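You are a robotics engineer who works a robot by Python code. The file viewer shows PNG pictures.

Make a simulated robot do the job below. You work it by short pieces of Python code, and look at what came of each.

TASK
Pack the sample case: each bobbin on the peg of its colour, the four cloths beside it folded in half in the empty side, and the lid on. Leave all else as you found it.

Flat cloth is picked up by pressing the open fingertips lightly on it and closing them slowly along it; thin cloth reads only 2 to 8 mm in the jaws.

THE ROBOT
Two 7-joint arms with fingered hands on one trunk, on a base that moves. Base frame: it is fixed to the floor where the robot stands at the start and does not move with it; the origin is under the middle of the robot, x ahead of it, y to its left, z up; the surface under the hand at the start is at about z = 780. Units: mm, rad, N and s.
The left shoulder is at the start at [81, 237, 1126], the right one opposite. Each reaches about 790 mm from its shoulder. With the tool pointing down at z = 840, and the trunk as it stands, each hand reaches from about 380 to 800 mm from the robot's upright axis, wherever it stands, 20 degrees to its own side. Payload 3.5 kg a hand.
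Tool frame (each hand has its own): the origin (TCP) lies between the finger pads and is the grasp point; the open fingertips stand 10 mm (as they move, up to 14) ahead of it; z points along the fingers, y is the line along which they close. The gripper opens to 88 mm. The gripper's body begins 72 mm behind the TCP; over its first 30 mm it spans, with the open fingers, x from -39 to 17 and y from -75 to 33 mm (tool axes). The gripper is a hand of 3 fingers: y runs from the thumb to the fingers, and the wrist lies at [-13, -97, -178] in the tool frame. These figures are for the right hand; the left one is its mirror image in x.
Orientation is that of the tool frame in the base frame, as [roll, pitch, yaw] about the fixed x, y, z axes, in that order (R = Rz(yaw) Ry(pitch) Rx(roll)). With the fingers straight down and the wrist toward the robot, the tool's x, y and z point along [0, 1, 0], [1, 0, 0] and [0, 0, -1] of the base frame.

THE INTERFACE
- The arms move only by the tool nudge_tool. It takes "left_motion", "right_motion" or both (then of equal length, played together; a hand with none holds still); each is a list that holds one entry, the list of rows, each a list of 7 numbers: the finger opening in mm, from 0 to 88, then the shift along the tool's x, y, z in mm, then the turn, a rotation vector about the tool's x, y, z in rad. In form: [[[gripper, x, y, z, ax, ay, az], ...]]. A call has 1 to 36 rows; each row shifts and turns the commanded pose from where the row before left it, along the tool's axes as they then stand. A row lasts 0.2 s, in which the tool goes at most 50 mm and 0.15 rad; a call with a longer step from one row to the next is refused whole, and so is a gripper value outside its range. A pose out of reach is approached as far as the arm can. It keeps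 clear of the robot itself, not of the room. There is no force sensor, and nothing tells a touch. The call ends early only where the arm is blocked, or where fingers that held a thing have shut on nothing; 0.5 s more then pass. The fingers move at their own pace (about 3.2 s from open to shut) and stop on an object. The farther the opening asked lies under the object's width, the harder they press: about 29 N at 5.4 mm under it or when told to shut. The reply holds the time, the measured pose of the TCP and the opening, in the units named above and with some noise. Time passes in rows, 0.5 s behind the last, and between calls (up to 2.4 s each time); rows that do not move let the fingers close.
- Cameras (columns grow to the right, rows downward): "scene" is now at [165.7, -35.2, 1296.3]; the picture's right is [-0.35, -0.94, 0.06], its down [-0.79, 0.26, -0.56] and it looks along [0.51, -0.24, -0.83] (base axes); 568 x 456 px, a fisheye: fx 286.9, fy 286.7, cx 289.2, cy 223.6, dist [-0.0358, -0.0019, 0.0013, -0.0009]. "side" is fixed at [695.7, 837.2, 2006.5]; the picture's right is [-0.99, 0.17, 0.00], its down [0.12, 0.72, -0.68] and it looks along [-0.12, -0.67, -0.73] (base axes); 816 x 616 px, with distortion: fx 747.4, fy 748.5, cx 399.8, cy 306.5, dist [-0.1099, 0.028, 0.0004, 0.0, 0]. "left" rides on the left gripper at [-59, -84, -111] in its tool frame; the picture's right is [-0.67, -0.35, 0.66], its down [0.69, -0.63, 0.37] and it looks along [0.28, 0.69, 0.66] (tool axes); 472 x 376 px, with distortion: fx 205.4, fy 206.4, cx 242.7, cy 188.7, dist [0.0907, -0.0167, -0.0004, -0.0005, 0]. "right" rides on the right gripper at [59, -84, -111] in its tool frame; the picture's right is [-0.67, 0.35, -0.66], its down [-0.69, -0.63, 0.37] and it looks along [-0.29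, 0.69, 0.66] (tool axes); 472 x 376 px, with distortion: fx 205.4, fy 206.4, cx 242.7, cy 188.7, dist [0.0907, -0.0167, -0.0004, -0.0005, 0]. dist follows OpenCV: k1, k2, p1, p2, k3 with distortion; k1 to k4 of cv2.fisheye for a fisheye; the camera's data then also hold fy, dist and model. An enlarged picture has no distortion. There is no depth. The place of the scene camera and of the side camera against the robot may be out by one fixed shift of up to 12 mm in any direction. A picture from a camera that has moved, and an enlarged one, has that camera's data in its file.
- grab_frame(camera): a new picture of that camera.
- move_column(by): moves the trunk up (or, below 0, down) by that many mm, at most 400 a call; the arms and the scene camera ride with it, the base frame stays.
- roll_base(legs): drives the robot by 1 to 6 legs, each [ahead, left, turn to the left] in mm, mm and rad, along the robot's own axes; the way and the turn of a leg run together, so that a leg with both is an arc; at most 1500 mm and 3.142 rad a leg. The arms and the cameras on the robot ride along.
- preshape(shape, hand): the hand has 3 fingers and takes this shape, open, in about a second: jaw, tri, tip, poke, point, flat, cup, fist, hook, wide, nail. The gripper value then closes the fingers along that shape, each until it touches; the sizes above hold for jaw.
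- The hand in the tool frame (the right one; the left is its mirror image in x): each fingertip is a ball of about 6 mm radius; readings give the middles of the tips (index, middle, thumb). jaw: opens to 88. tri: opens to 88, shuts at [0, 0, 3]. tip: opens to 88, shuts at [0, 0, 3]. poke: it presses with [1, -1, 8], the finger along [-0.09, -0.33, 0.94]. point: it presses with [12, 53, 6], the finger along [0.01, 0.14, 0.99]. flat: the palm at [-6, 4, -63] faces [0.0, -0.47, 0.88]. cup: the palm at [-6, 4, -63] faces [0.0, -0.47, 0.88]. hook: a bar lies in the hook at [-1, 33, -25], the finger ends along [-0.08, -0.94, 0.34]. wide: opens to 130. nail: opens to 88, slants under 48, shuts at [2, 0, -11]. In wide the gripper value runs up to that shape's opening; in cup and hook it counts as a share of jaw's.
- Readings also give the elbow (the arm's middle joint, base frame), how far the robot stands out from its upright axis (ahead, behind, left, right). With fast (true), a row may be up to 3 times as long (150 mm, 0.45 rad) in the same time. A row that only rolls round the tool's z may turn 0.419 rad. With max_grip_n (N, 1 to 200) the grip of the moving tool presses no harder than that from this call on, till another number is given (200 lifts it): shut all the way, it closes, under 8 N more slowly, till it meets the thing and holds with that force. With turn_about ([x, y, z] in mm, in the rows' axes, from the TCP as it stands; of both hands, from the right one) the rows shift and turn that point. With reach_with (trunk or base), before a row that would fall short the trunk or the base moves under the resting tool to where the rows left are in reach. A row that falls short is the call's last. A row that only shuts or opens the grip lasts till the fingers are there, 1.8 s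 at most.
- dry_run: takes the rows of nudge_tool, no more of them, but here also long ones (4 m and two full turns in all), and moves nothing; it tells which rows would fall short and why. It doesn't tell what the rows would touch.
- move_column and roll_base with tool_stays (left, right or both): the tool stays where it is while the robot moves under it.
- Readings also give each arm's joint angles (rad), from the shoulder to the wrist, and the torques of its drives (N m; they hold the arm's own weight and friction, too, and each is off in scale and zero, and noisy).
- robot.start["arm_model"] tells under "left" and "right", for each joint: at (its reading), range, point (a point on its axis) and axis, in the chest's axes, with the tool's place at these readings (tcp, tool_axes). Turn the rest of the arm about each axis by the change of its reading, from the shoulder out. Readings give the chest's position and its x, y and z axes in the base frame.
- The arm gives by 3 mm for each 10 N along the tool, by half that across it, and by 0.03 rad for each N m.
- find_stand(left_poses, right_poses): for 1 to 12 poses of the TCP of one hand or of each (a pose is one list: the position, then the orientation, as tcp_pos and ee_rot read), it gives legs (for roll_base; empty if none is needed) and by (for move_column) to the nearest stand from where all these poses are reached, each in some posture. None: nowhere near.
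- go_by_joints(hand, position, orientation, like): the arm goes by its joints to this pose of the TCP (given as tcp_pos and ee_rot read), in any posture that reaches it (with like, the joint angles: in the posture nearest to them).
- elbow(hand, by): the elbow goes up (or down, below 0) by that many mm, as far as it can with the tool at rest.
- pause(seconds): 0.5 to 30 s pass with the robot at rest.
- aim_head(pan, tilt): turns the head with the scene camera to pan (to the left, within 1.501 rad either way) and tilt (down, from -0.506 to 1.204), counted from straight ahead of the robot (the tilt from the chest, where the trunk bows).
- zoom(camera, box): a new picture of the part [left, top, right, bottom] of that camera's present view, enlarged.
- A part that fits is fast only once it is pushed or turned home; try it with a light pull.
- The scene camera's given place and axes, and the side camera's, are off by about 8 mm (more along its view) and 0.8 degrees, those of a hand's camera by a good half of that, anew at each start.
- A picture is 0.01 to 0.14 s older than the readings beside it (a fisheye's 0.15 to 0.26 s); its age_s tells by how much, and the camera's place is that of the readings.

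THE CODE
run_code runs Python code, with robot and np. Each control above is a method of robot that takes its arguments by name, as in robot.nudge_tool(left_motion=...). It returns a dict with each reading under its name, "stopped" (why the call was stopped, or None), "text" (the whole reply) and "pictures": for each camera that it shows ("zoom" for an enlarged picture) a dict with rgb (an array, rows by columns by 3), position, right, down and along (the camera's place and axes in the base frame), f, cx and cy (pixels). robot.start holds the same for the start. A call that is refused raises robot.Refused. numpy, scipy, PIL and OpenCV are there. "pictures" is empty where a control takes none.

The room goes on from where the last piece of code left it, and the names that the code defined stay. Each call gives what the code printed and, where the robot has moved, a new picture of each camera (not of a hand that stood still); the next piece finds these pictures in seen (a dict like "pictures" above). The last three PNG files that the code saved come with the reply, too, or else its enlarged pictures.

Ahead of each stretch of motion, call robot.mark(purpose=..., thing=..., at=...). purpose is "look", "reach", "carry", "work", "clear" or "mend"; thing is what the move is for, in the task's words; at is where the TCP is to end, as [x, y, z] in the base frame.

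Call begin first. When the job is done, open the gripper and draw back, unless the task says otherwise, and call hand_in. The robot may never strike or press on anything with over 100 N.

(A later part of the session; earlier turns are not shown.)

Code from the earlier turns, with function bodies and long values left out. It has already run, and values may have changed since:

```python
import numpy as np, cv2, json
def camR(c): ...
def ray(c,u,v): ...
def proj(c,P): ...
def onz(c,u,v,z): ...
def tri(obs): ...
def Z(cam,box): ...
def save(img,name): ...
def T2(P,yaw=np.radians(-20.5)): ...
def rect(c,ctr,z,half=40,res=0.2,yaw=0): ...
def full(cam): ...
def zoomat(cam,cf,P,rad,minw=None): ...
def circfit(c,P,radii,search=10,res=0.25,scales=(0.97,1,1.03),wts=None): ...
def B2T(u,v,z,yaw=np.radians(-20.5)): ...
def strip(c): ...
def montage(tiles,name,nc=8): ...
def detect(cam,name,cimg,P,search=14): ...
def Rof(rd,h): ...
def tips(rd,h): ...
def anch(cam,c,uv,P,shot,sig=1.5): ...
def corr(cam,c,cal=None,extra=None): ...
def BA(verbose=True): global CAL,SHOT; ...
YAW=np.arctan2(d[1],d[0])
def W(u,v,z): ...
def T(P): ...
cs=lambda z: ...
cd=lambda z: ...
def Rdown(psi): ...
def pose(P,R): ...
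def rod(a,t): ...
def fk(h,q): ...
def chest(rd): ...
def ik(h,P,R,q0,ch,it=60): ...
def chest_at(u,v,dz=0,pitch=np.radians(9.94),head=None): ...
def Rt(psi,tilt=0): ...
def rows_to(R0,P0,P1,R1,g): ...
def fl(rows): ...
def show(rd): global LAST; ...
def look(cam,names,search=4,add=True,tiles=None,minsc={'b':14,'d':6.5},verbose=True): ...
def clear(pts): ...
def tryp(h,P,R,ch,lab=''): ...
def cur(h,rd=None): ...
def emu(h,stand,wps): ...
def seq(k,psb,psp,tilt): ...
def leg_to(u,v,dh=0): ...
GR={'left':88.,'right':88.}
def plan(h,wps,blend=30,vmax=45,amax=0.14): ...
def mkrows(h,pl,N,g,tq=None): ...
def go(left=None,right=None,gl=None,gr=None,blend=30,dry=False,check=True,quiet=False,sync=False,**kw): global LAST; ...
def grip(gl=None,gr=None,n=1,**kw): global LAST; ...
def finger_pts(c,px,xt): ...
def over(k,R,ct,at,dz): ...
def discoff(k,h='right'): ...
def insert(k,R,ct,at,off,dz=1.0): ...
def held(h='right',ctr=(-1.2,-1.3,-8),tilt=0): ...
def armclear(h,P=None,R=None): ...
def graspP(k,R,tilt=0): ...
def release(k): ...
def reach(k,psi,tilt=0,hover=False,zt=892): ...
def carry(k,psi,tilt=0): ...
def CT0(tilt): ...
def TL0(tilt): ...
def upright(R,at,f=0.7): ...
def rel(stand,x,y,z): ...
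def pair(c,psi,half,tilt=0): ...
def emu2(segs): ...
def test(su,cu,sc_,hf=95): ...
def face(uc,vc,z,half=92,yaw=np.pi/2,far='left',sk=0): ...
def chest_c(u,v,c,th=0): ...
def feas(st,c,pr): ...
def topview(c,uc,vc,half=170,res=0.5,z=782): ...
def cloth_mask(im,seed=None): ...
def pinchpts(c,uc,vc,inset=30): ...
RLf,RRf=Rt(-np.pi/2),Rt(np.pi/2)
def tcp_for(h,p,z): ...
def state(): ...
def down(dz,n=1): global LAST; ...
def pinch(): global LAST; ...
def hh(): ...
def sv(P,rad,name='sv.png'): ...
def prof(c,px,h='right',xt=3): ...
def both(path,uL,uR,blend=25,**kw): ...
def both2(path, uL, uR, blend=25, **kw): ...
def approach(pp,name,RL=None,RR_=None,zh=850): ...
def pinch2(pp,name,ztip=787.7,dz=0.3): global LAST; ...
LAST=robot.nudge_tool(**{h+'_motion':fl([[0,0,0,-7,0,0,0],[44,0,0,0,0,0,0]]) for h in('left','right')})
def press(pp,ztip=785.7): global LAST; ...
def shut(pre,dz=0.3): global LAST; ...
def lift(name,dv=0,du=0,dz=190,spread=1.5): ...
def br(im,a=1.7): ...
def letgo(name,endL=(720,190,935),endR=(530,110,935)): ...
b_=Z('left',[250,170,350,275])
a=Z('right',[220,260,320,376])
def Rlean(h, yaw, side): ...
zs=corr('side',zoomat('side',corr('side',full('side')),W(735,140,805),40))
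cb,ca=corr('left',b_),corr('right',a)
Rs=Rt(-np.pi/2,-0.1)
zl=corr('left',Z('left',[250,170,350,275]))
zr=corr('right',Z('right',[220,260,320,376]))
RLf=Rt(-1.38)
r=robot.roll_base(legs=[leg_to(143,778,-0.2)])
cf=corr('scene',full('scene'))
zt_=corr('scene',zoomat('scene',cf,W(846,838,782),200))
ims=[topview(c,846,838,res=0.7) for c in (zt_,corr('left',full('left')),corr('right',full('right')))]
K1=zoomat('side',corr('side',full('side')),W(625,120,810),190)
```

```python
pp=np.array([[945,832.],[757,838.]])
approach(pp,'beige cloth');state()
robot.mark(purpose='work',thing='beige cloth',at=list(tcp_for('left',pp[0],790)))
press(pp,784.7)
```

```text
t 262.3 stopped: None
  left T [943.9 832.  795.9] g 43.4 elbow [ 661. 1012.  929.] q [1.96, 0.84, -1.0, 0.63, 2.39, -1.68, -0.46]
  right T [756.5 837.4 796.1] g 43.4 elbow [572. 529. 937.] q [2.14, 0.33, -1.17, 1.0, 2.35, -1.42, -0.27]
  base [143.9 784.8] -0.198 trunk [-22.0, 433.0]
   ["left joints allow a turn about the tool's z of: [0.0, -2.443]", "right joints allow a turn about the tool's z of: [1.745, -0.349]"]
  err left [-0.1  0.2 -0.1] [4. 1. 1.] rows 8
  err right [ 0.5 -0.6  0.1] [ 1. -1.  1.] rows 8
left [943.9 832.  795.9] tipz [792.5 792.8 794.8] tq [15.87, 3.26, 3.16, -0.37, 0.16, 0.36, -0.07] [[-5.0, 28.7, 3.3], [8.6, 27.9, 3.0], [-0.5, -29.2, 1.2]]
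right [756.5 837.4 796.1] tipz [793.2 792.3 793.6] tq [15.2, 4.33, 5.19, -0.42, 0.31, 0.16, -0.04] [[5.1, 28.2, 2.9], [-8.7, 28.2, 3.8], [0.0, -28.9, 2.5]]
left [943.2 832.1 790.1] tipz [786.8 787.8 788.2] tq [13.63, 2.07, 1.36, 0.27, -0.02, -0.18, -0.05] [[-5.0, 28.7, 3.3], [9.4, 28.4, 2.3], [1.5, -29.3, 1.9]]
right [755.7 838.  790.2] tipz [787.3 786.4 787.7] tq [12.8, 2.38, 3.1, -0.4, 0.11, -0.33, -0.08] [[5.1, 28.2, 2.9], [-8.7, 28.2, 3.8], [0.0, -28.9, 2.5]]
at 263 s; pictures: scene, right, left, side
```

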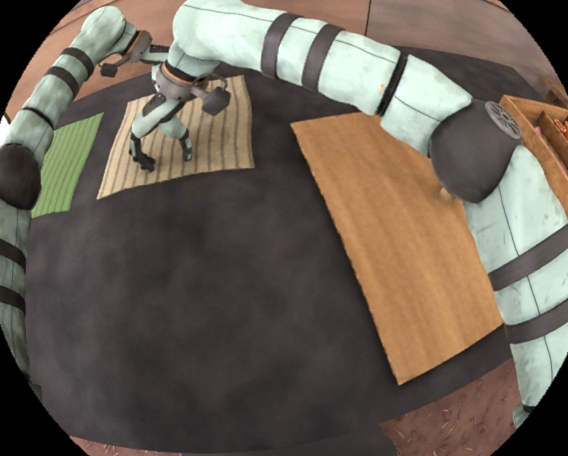

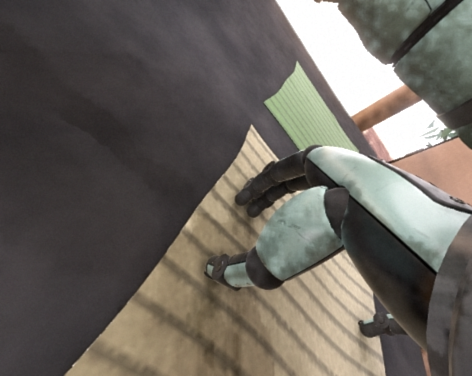

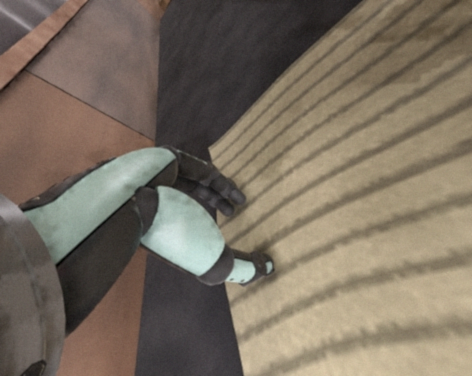

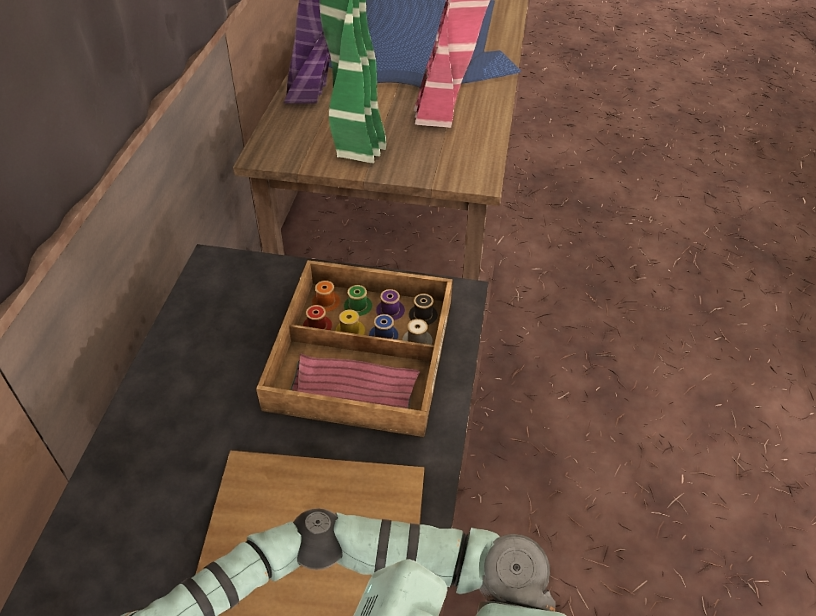

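```python
def shut2(dz=0.22):
    global LAST
    a={}
    for h in('left','right'):
        R=cur(h)[1];dn=R.T@np.array([0,0,-1.]);a[h+'_motion']=fl([[0,*(dn*dz),0,0,0]]*9)
    LAST=robot.nudge_tool(max_grip_n=200,**a);GR['left']=GR['right']=0
    print(LAST['clock'],LAST['stopped'],LAST['left_grip_width'],LAST['right_grip_width']);state()
shut2()
z_=sv(W(846,838,782),190);hh()
```

```text
267.2 None 3.5 0.0
left [942.3 832.5 791. ] tipz [787.9 792.5 791.4] tq [11.77, 0.67, 1.11, -0.13, -0.14, 0.26, -0.09] [[-5.7, 0.7, 3.1], [8.3, 4.8, -1.5], [0.3, -5.6, -0.4]]
right [755.1 838.9 792. ] tipz [790.4 790.7 789.7] tq [10.02, 1.91, 1.07, 0.08, -0.18, -0.87, 0.02] [[5.5, -2.7, 1.6], [-9.6, 0.4, 1.3], [1.2, -9.7, 2.3]]
at 267 s; pictures: scene, right, left, side, sv.png, hh.png
```

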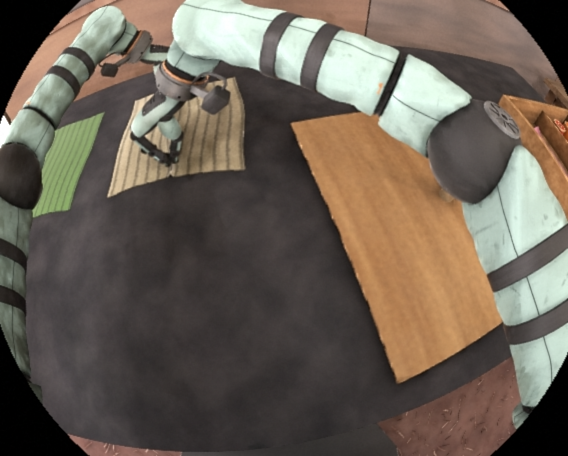

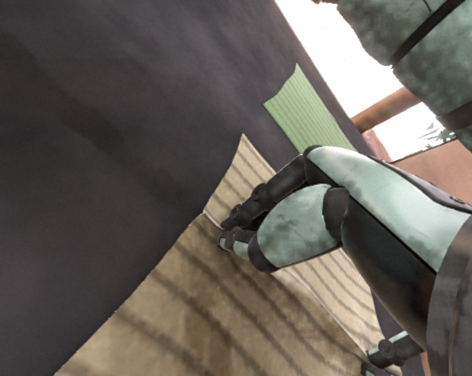

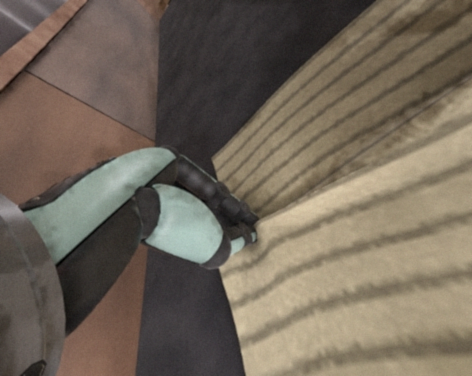

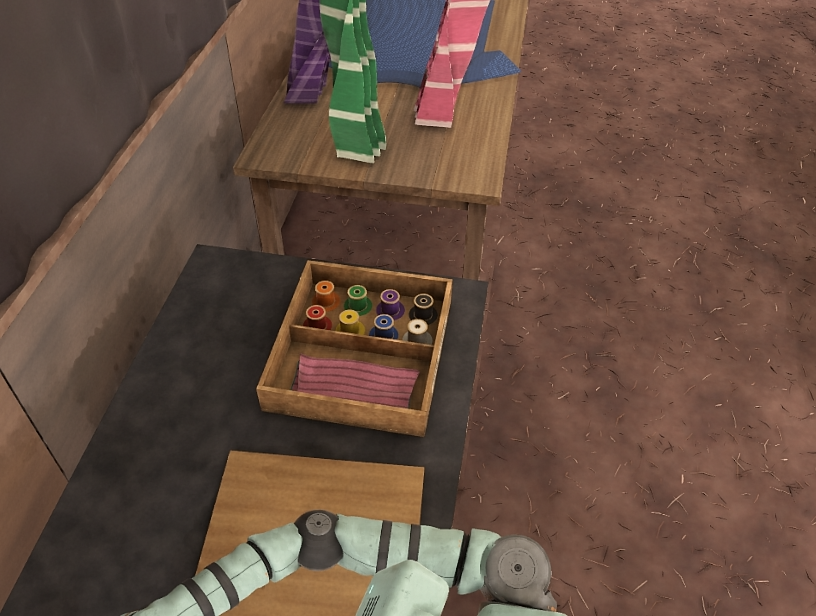

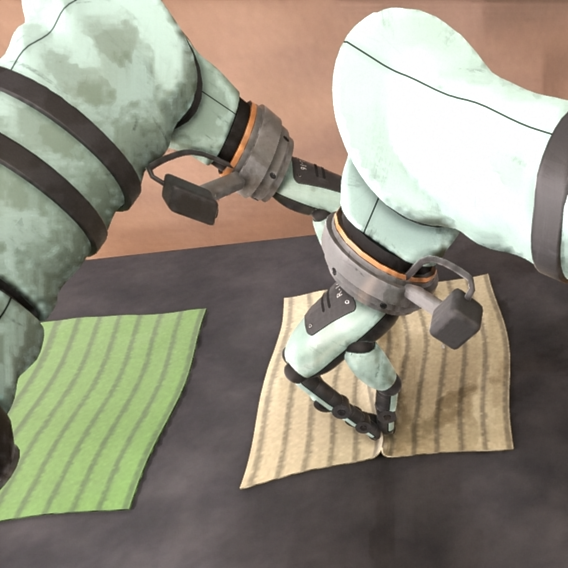

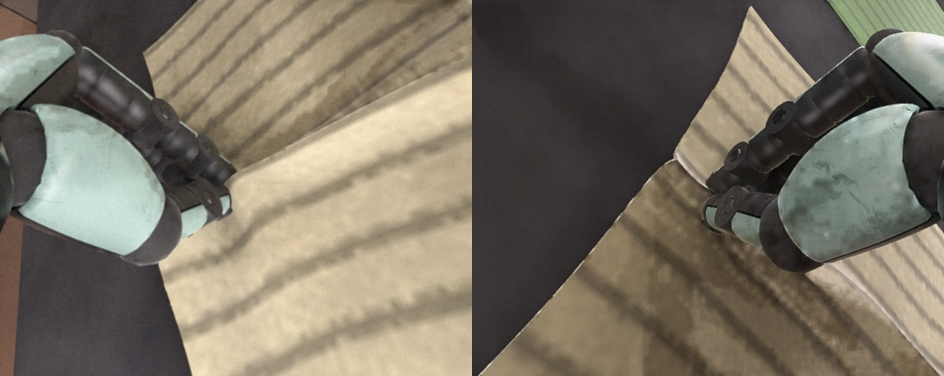

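```python
PL,RL=cur('left');PR,RR_=cur('right')
robot.mark(purpose='carry',thing='beige cloth',at=list(PL+W(-80,0,185)))
go(left=[(PL+[0,0,25],RL,10),(PL+W(-8,0,60),RL,18)],right=[(PR+[0,0,25],RR_,10),(PR+W(-6,0,60),RR_,18)],sync=True);state()
z_=sv(W(846,838,810),170);hh()
```

```text
t 269.4 stopped: stopped in row 6 (left hand): the held thing left the tool; the commanded pose is now the measured one
  left T [935.6 831.9 846.4] g 0.0 elbow [ 658. 1013.  958.] q [2.06, 0.87, -1.05, 0.63, 2.47, -1.76, -0.39]
  right T [750.8 838.2 846.1] g 0.0 elbow [569. 534. 963.] q [2.22, 0.34, -1.13, 0.98, 2.41, -1.51, -0.21]
  base [143.9 784.8] -0.198 trunk [-22.0, 433.0]
   ["left joints allow a turn about the tool's z of: [0.0, -2.269]", "right joints allow a turn about the tool's z of: [1.745, -0.349]", 'stopped in row 6 (left hand): the held thing left the tool; the commanded pose is now the measured one']
  err left [ 1.3 -0.6 -4.6] [3. 4. 0.] rows 6
  err right [ 1.7 -0.7 -5.9] [-1.  4. -1.] rows 6
Traceback (most recent call last):
  File "code78", line 4, in <module>
    go(left=[(PL+[0,0,25],RL,10),(PL+W(-8,0,60),RL,18)],right=[(PR+[0,0,25],RR_,10),(PR+W(-6,0,60),RR_,18)],sync=True);state()
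    ~~^^^^^^^^^^^^^^^^^^^^^^^^^^^^^^^^^^^^^^^^^^^^^^^^^^^^^^^^^^^^^^^^^^^^^^^^^^^^^^^^^^^^^^^^^^^^^^^^^^^^^^^^^^^^^^^^
  File "code20", line 49, in go
    if rd['stopped']: raise RuntimeError(rd['stopped'])
                      ^^^^^^^^^^^^^^^^^^^^^^^^^^^^^^^^^
RuntimeError: stopped in row 6 (left hand): the held thing left the tool; the commanded pose is now the measured one
at 269 s; pictures: scene, right, left, side
```

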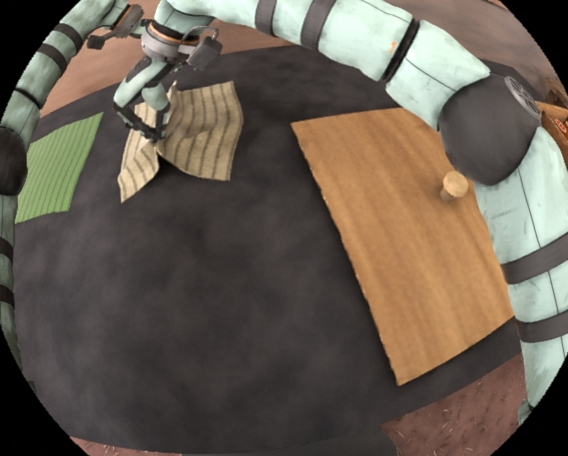

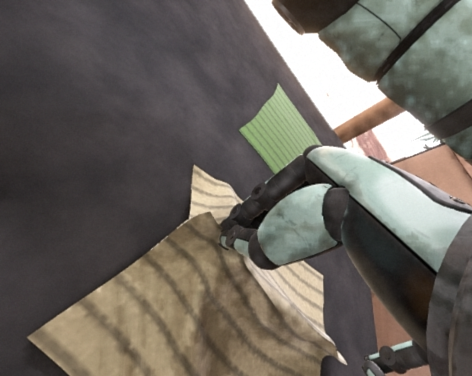

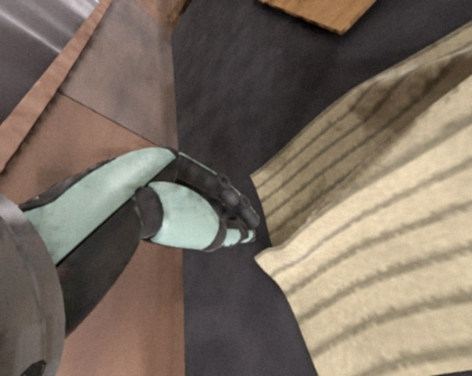

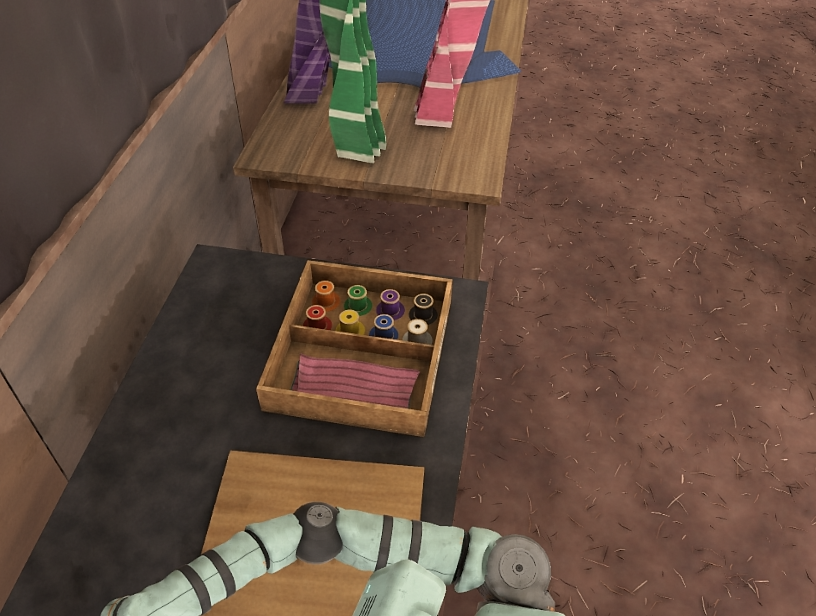

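```python
robot.mark(purpose='mend',thing='beige cloth',at=list(W(915,832,790)))
PL,RL=cur('left');PR,RR_=cur('right')
go(left=[(W(905,832,850),RLf,15)],right=[(W(735,838,805),RR_,15),(W(718,838,795),RR_,12)],gl=44);state()
z_=sv(W(820,838,790),190);cL=corr('left',full('left'))
save(np.hstack([topview(z_,820,838,res=0.6),topview(cL,820,838,res=0.6)]),'t.png');hh()
```

```text
t 271.8 stopped: None
  left T [905.  831.7 850.3] g 44.1 elbow [ 650. 1059.  952.] q [2.0, 1.02, -1.04, 0.96, 2.45, -1.67, -0.25]
  right T [717.3 837.8 794.8] g 0.0 elbow [572. 501. 934.] q [2.11, 0.42, -1.17, 1.27, 2.26, -1.35, -0.13]
  base [143.9 784.8] -0.198 trunk [-22.0, 433.0]
   ["left joints allow a turn about the tool's z of: [0.349, -2.793]", "right joints allow a turn about the tool's z of: [1.92, -0.698]"]
  err left [ 0.  -0.3  0.3] [4. 1. 1.] rows 6
  err right [-0.7 -0.2 -0.2] [0. 0. 0.] rows 6
left [905.  831.7 850.3] tipz [846.9 846.9 847.3] tq [15.55, 2.36, 4.87, -0.99, 0.23, 0.37, -0.11] [[-4.9, 28.2, 3.3], [8.9, 27.6, 3.3], [0.9, -28.0, 3.1]]
right [717.3 837.8 794.8] tipz [793.5 793.5 793.1] tq [14.63, 3.35, 5.77, -0.44, 0.29, 0.2, -0.02] [[4.7, -2.0, 1.3], [-9.6, 0.4, 1.3], [0.3, -9.1, 1.7]]
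at 272 s; pictures: scene, right, left, side, sv.png, t.png, hh.png
```

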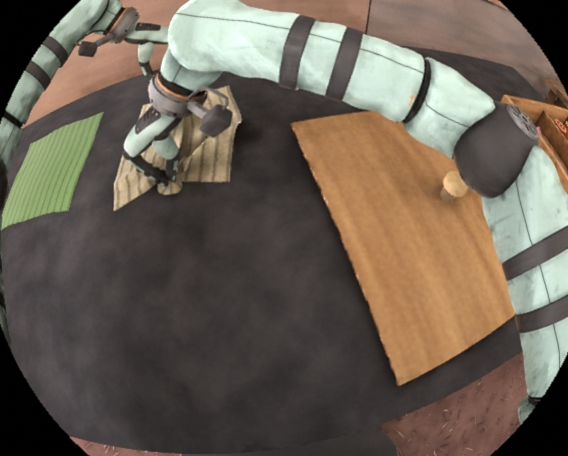

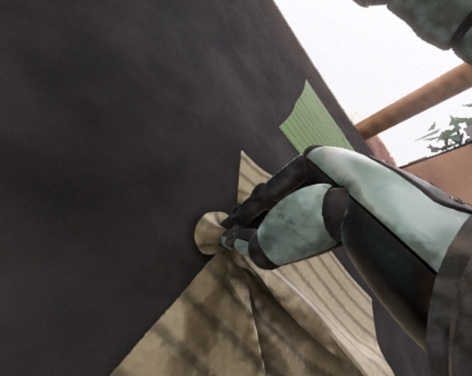

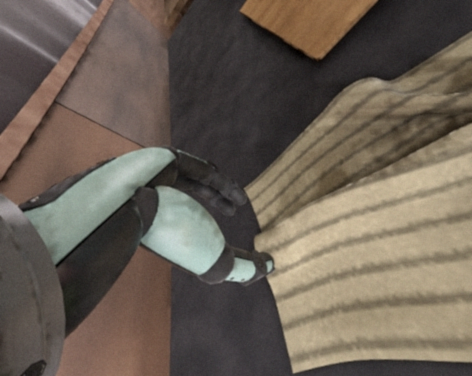

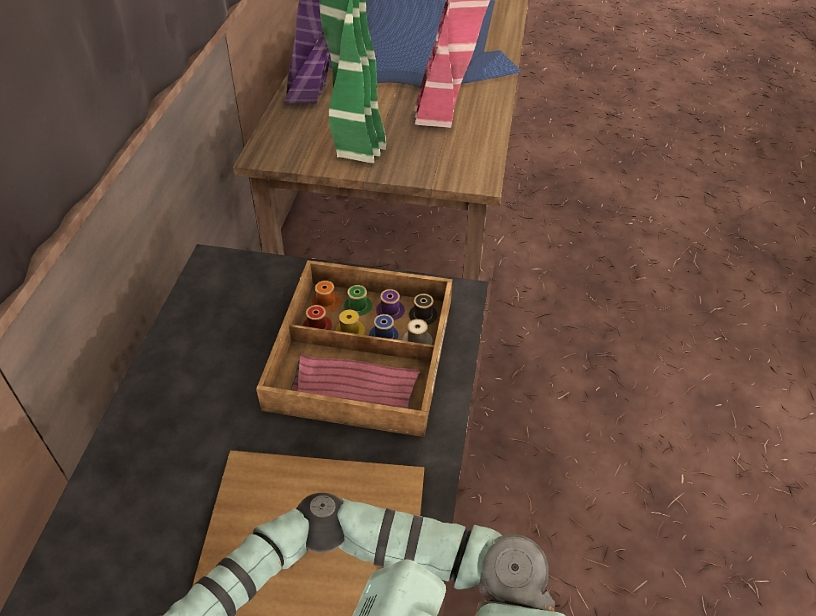

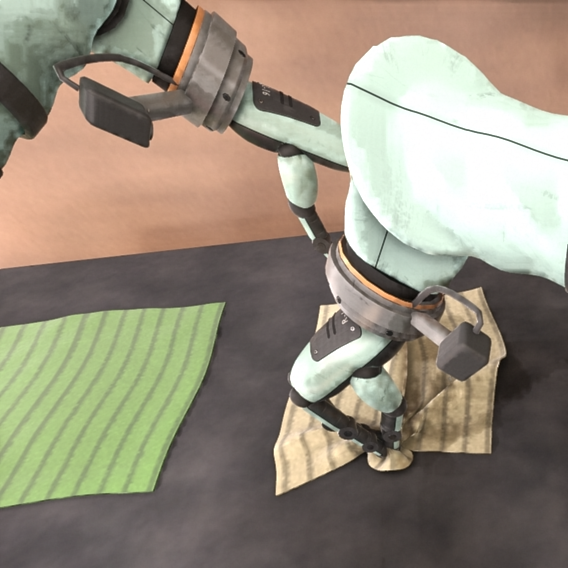

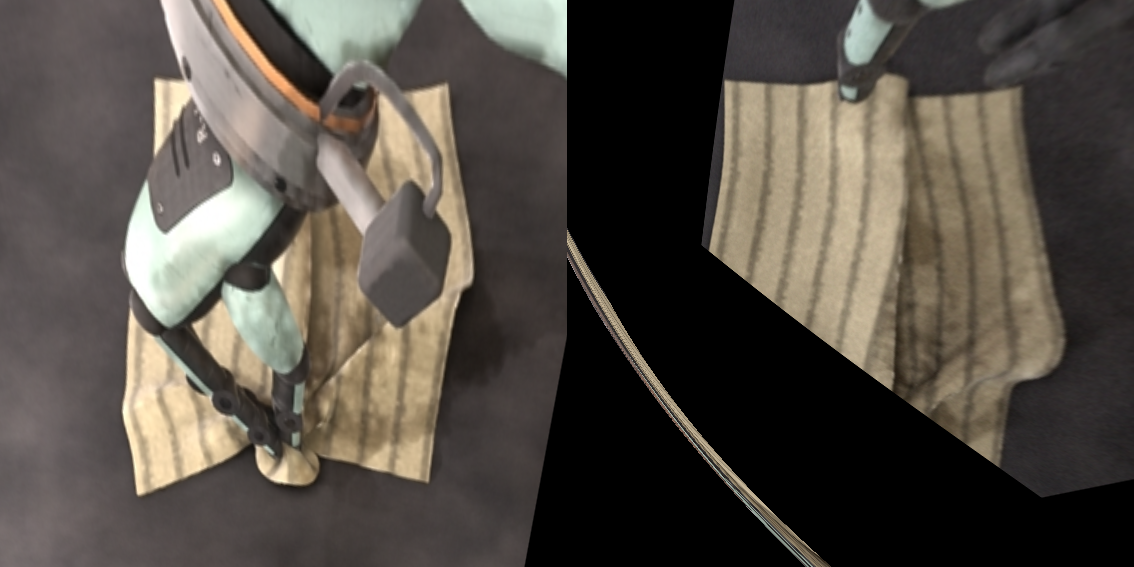

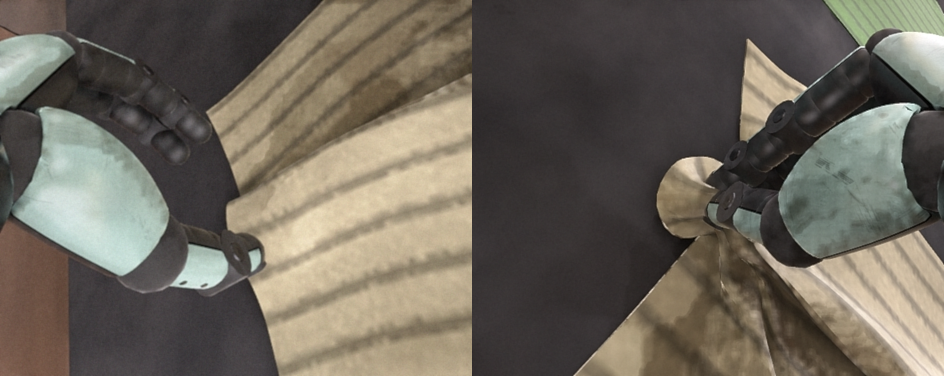

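```python
RLf=Rt(-1.5)
go(left=[(tcp_for('left',(913,821),825),RLf,20),(tcp_for('left',(913,821),796),RLf,15)],gl=38,quiet=True)
P,R=cur('left');dz=tips(LAST,'left')[:,2].mean()-785.9
LAST=robot.nudge_tool(left_motion=fl([[38,0,0,dz*0.55,0,0,0],[38,0,0,dz*0.45,0,0,0]]+[[88,0,0,0.17,0,0,0]]*10));GR['left']=88;print(LAST['stopped'],LAST['left_grip_width']);state()
z_=sv(W(820,838,790),190);cL=corr('left',full('left'))
save(np.hstack([topview(z_,820,838,res=0.6),topview(cL,820,838,res=0.6)]),'t.png')
```

```text
err left [ 0.  -0.6  0.1] [-7. -3. -3.] rows 5
None 80.1
left [912.4 819.8 789.4] tipz [786.5 787.8 787.9] tq [12.49, 3.59, 2.7, -0.47, -0.24, -0.18, -0.09] [[-4.7, 47.6, 3.5], [8.5, 49.9, 2.3], [0.4, -50.4, 0.9]]
right [717.1 837.8 794.8] tipz [793.5 793.5 793.1] tq [14.73, 3.38, 5.7, -0.65, 0.29, 0.19, -0.01] [[4.7, -2.0, 1.3], [-9.6, 0.4, 1.3], [0.3, -9.1, 1.7]]
at 279 s; pictures: scene, left, side, sv.png, t.png
```

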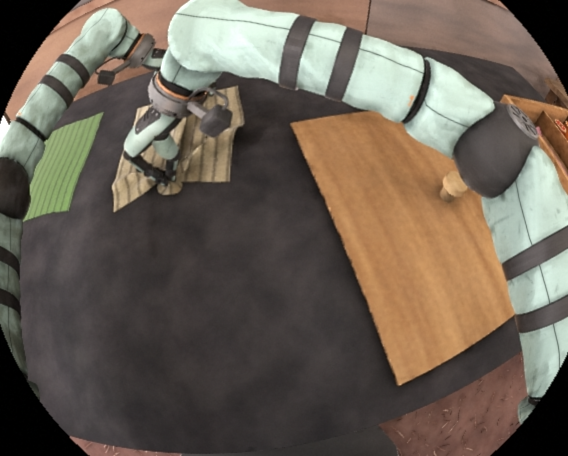

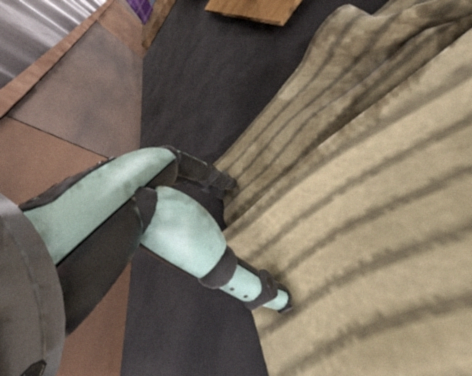

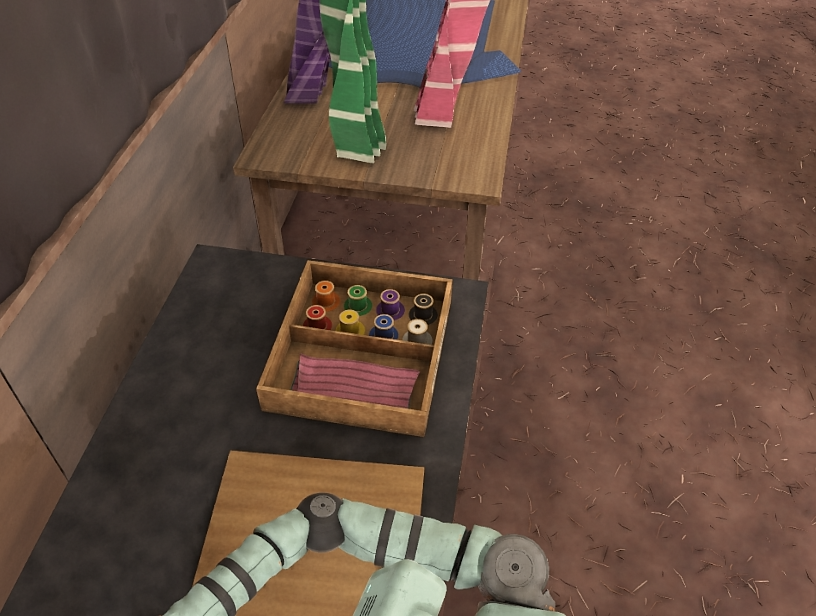

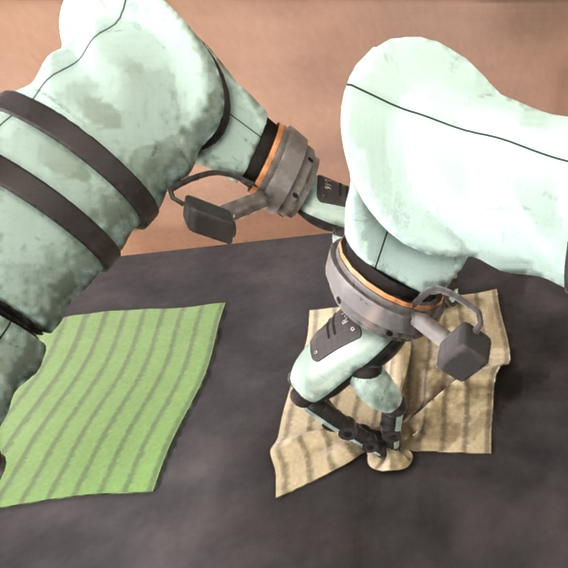

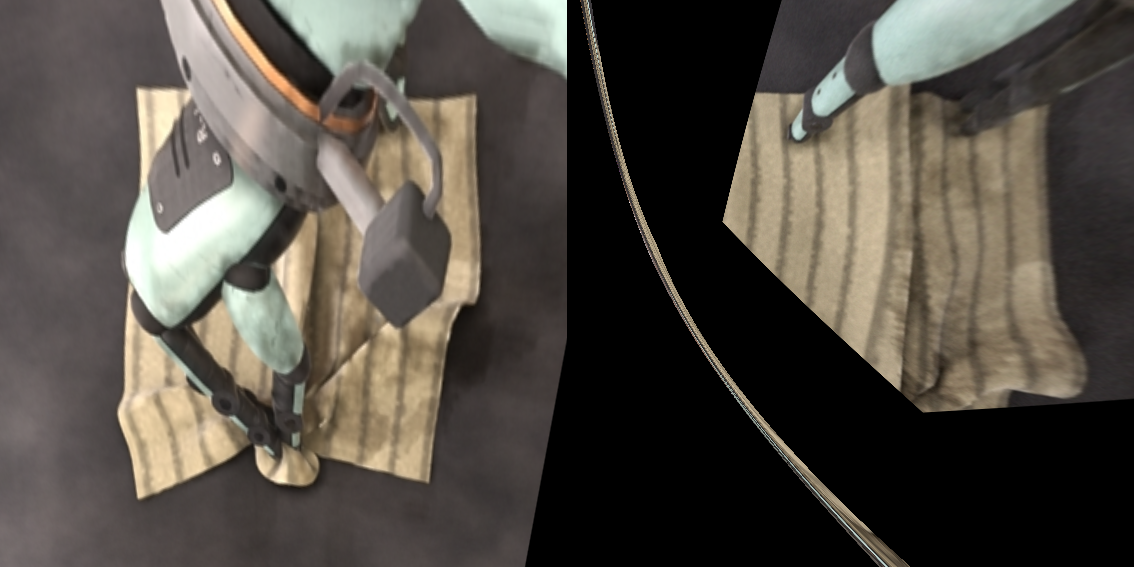

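```python
P,R=cur('left');d=R.T@(tcp_for('left',(910,813),0)-np.r_[P[:2],0])
LAST=robot.nudge_tool(left_motion=fl([[88,0,0,-14,0,0,0],[32,d[0],d[1],-8,0,0,0],[32,0,0,0,0,0,0]]));GR['left']=32;state()
P,R=cur('left');dz=tips(LAST,'left')[:,2].mean()-785.4
LAST=robot.nudge_tool(left_motion=fl([[32,0,0,dz*0.6,0,0,0],[32,0,0,dz*0.3,0,0,0],[32,0,0,dz*0.1,0,0,0]]+[[88,0,0,0.17,0,0,0]]*10));GR['left']=88;print(LAST['stopped'],LAST['left_grip_width']);state()
z_=sv(W(820,838,790),190);cL=corr('left',full('left'))
save(np.hstack([topview(z_,820,838,res=0.6),topview(cL,820,838,res=0.6)]),'t.png')
```

```text
left [908.5 813.6 809.6] tipz [806.9 806.7 806. ] tq [16.25, 3.13, 4.42, -0.11, 0.21, 0.38, -0.07] [[-5.4, 28.5, 2.8], [9.3, 25.3, 3.1], [-0.1, -26.1, 3.5]]
right [717.2 838.  794.9] tipz [793.6 793.6 793.2] tq [14.81, 4.04, 5.65, -0.45, 0.26, 0.23, 0.0] [[4.7, -2.0, 1.3], [-9.6, 0.4, 1.3], [0.3, -9.1, 1.7]]
None 79.1
left [908.7 812.7 789.3] tipz [787.  786.6 787.5] tq [12.27, 3.55, 2.47, -0.67, -0.42, -0.4, -0.15] [[-4.9, 48.0, 2.9], [10.1, 49.8, 3.4], [0.3, -49.5, 1.2]]
right [717.  837.6 795. ] tipz [793.7 793.7 793.3] tq [14.57, 3.61, 5.62, -0.7, 0.29, 0.2, 0.0] [[4.7, -2.0, 1.3], [-9.6, 0.4, 1.3], [0.3, -9.1, 1.7]]
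at 286 s; pictures: scene, left, side, sv.png, t.png
```

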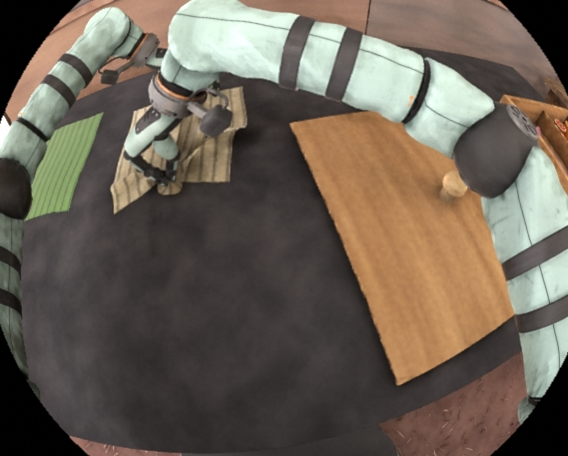

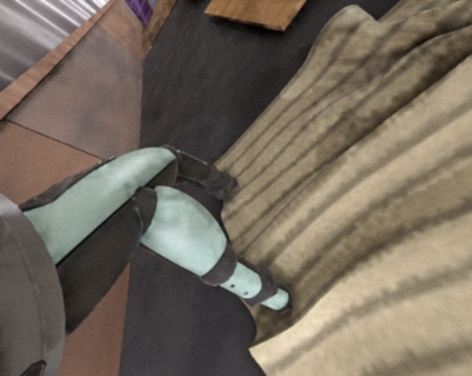

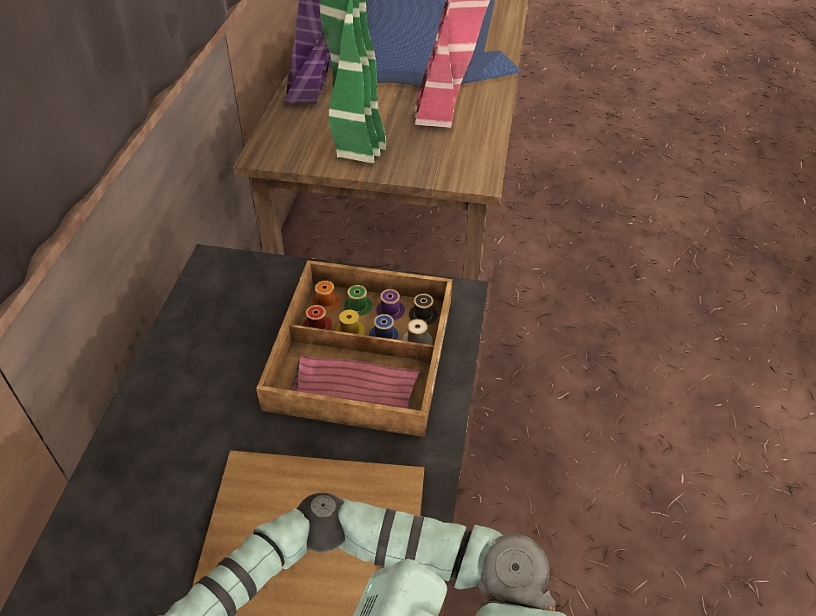

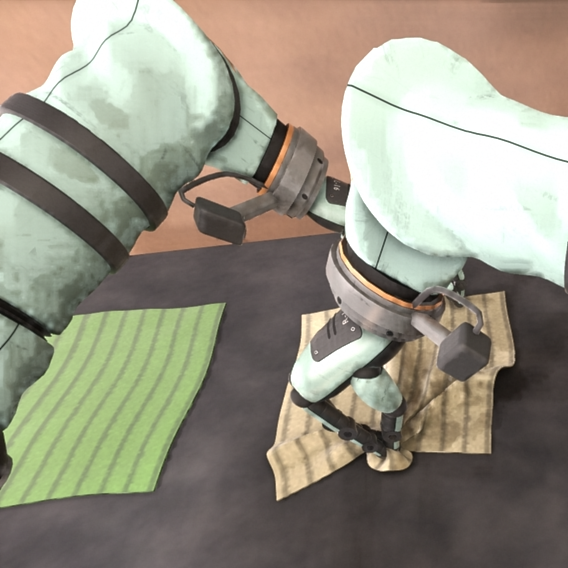

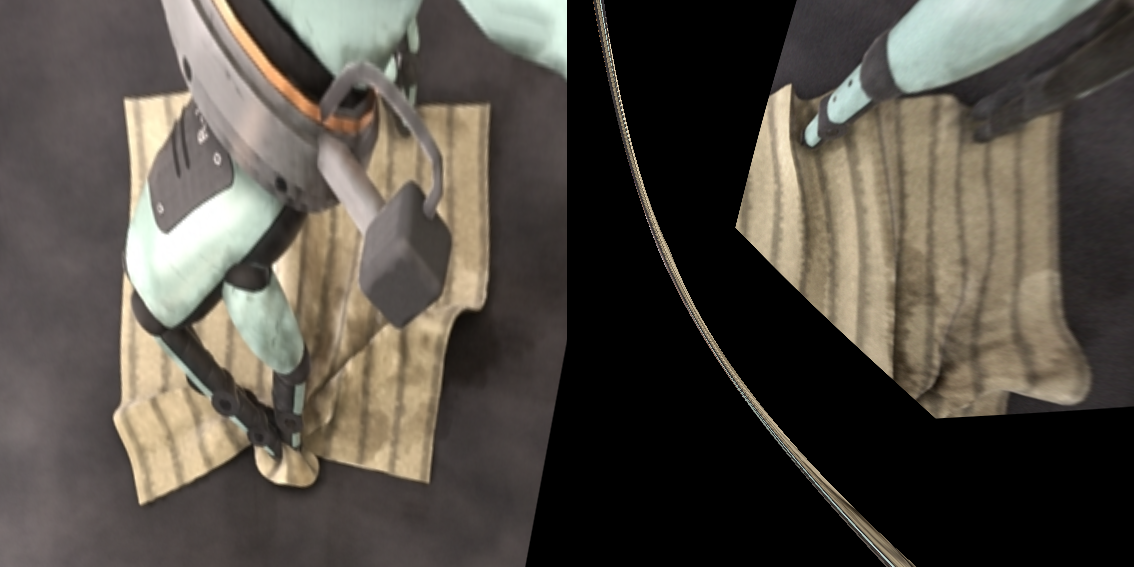

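```python
P,R=cur('left');d=R.T@(tcp_for('left',(903,825),0)-np.r_[P[:2],0])
LAST=robot.nudge_tool(left_motion=fl([[88,0,0,-16,0,0,0],[44,d[0],d[1],-8,0,0,0],[44,0,0,0,0,0,0]]));GR['left']=44;state()
cL=corr('left',Z('left',[200,60,400,376]))
im=rect(cL,W(890,800,0),782,110,0.25,YAW)
for v in range(700,911,10):
    x=int((800+110-v)/0.25);cv2.line(im,(x,0),(x,10),(255,0,0),1)
    if v%20==0: cv2.putText(im,str(v),(x-14,24),0,0.45,(255,0,0),1)
for u in range(800,1000,20): cv2.putText(im,str(u),(2,int((1000-u)/0.25)+4),0,0.45,(255,0,0),1)
save(im,'t.png')
```

```text
left [902.5 825.9 810.9] tipz [807.9 807.8 808.2] tq [15.83, 3.04, 4.34, -0.28, 0.21, 0.39, -0.09] [[-4.2, 31.3, 3.2], [10.1, 49.8, 3.4], [-0.7, -31.4, 2.5]]
right [717.3 837.7 794.8] tipz [793.5 793.5 793.1] tq [15.21, 3.74, 5.66, -0.43, 0.22, 0.21, 0.03] [[4.7, -2.0, 1.3], [-9.6, 0.4, 1.3], [0.3, -9.1, 1.7]]
at 288 s; pictures: scene, left, side, t.png
```

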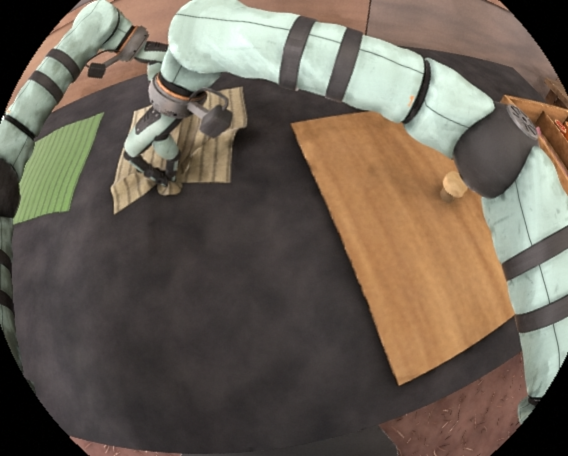

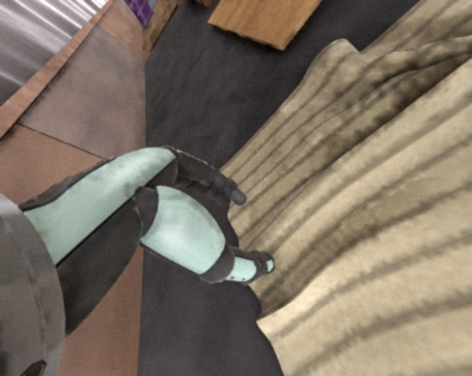

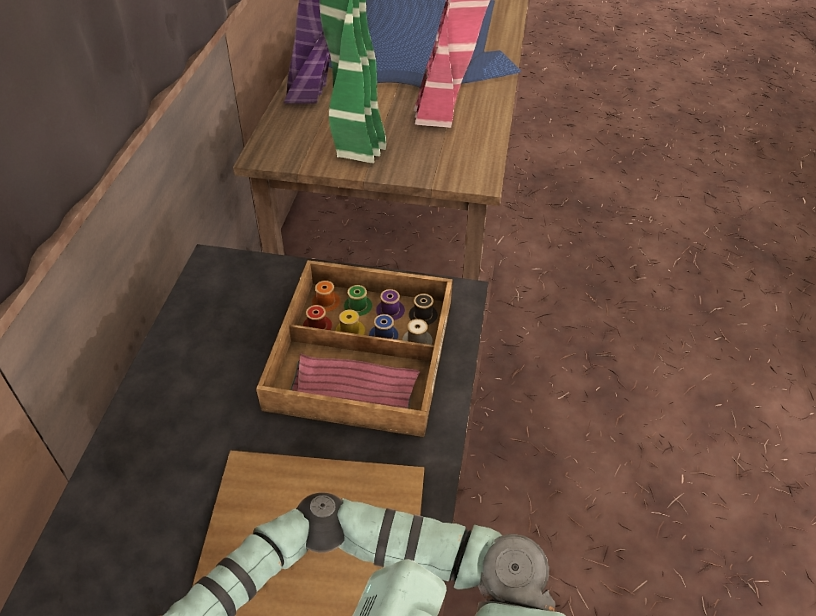

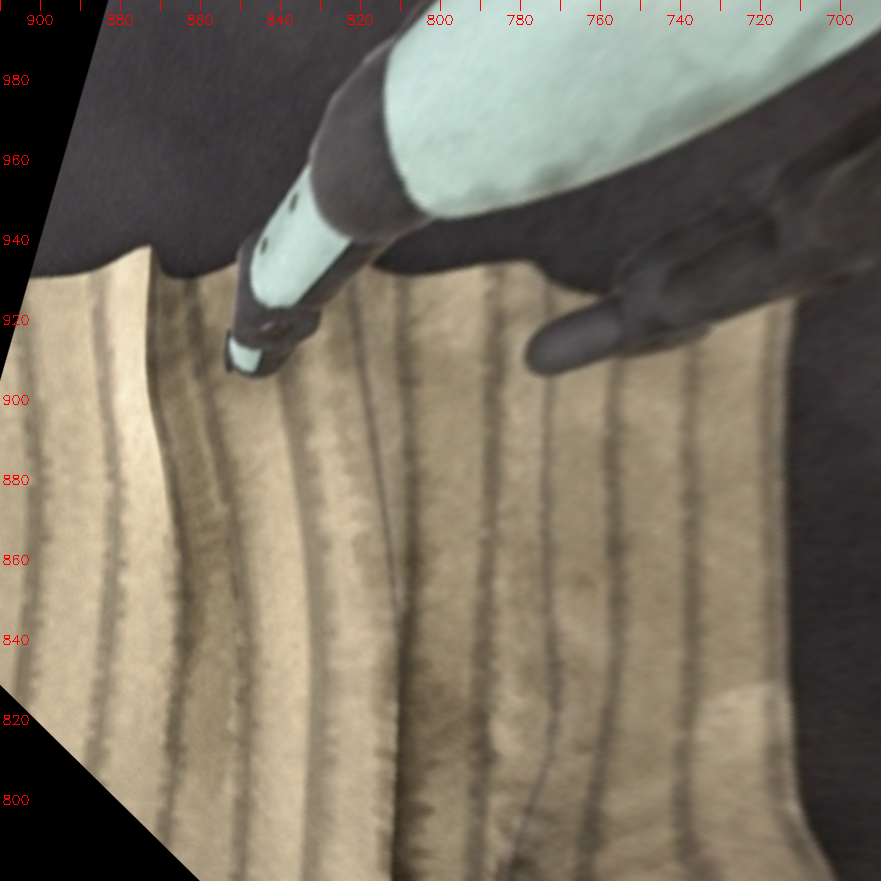

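```python
LAST=robot.nudge_tool(left_motion=fl([[58,0,0,0,0,0,0],[44,0,0,0,0,0,0]]));print(LAST['stopped'],LAST['left_grip_width']);state()
```

```text
None 42.7
left [902.4 825.9 810.7] tipz [807.1 808.1 808.2] tq [15.22, 3.3, 4.31, -0.38, 0.17, 0.41, -0.08] [[-5.2, 26.5, 3.7], [9.0, 27.5, 2.8], [-0.3, -27.6, 2.3]]
right [717.3 837.9 794.8] tipz [793.5 793.5 793.1] tq [14.62, 3.65, 5.63, -0.58, 0.25, 0.17, -0.01] [[4.7, -2.0, 1.3], [-9.6, 0.4, 1.3], [0.3, -9.1, 1.7]]
at 290 s; pictures: scene, left, side
```

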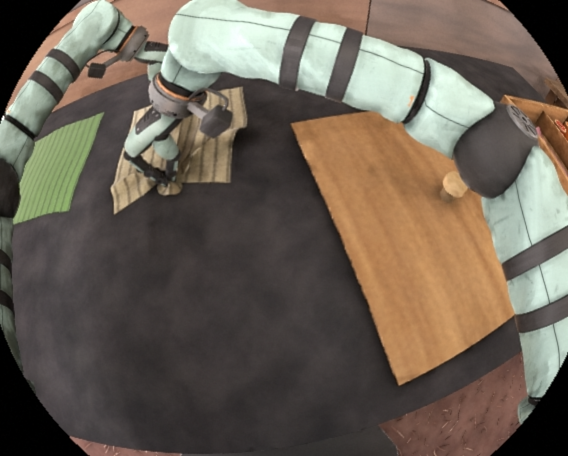

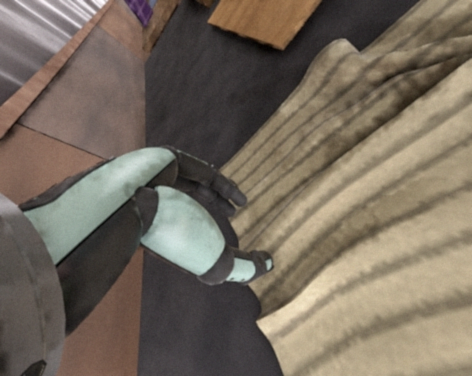

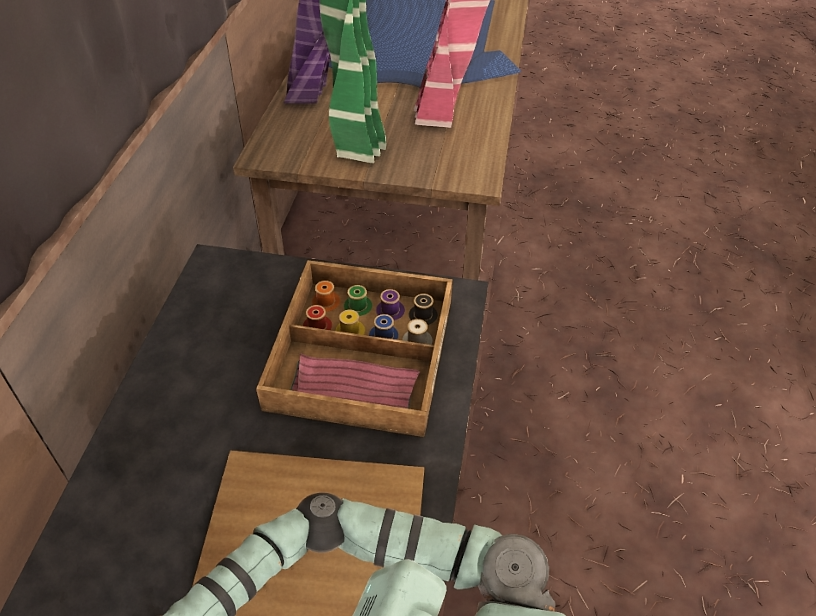

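```python
robot.mark(purpose='work',thing='beige cloth',at=list(W(903,824,790)))
P,R=cur('left');t=tcp_for('left',(903,824),0)-P;t[2]=785.8-tips(LAST,'left')[:,2].mean();d=R.T@t
LAST=robot.nudge_tool(left_motion=fl([[44,d[0],d[1],d[2]*0.6,0,0,0],[44,0,0,d[2]*0.3,0,0,0],[44,0,0,d[2]*0.1,0,0,0],[44,0,0,0.02,0,0,0]]+[[0,0,0,0.27,0,0,0]]*9));GR['left']=0
print(LAST['stopped'],LAST['left_grip_width']);state();hh()
```

```text
None 0.0
left [901.5 824.1 789.8] tipz [787.9 789.8 787.1] tq [10.98, 1.96, 1.41, -0.75, -0.2, -0.01, -0.07] [[-5.6, -2.4, 1.8], [7.1, 0.1, 0.1], [-0.9, -13.2, 2.6]]
right [716.6 837.9 795.1] tipz [793.8 793.8 793.4] tq [14.16, 2.95, 5.63, -0.63, 0.37, 0.16, -0.02] [[4.7, -2.0, 1.3], [-9.6, 0.4, 1.3], [0.3, -9.1, 1.7]]
at 295 s; pictures: scene, left, side, hh.png
```

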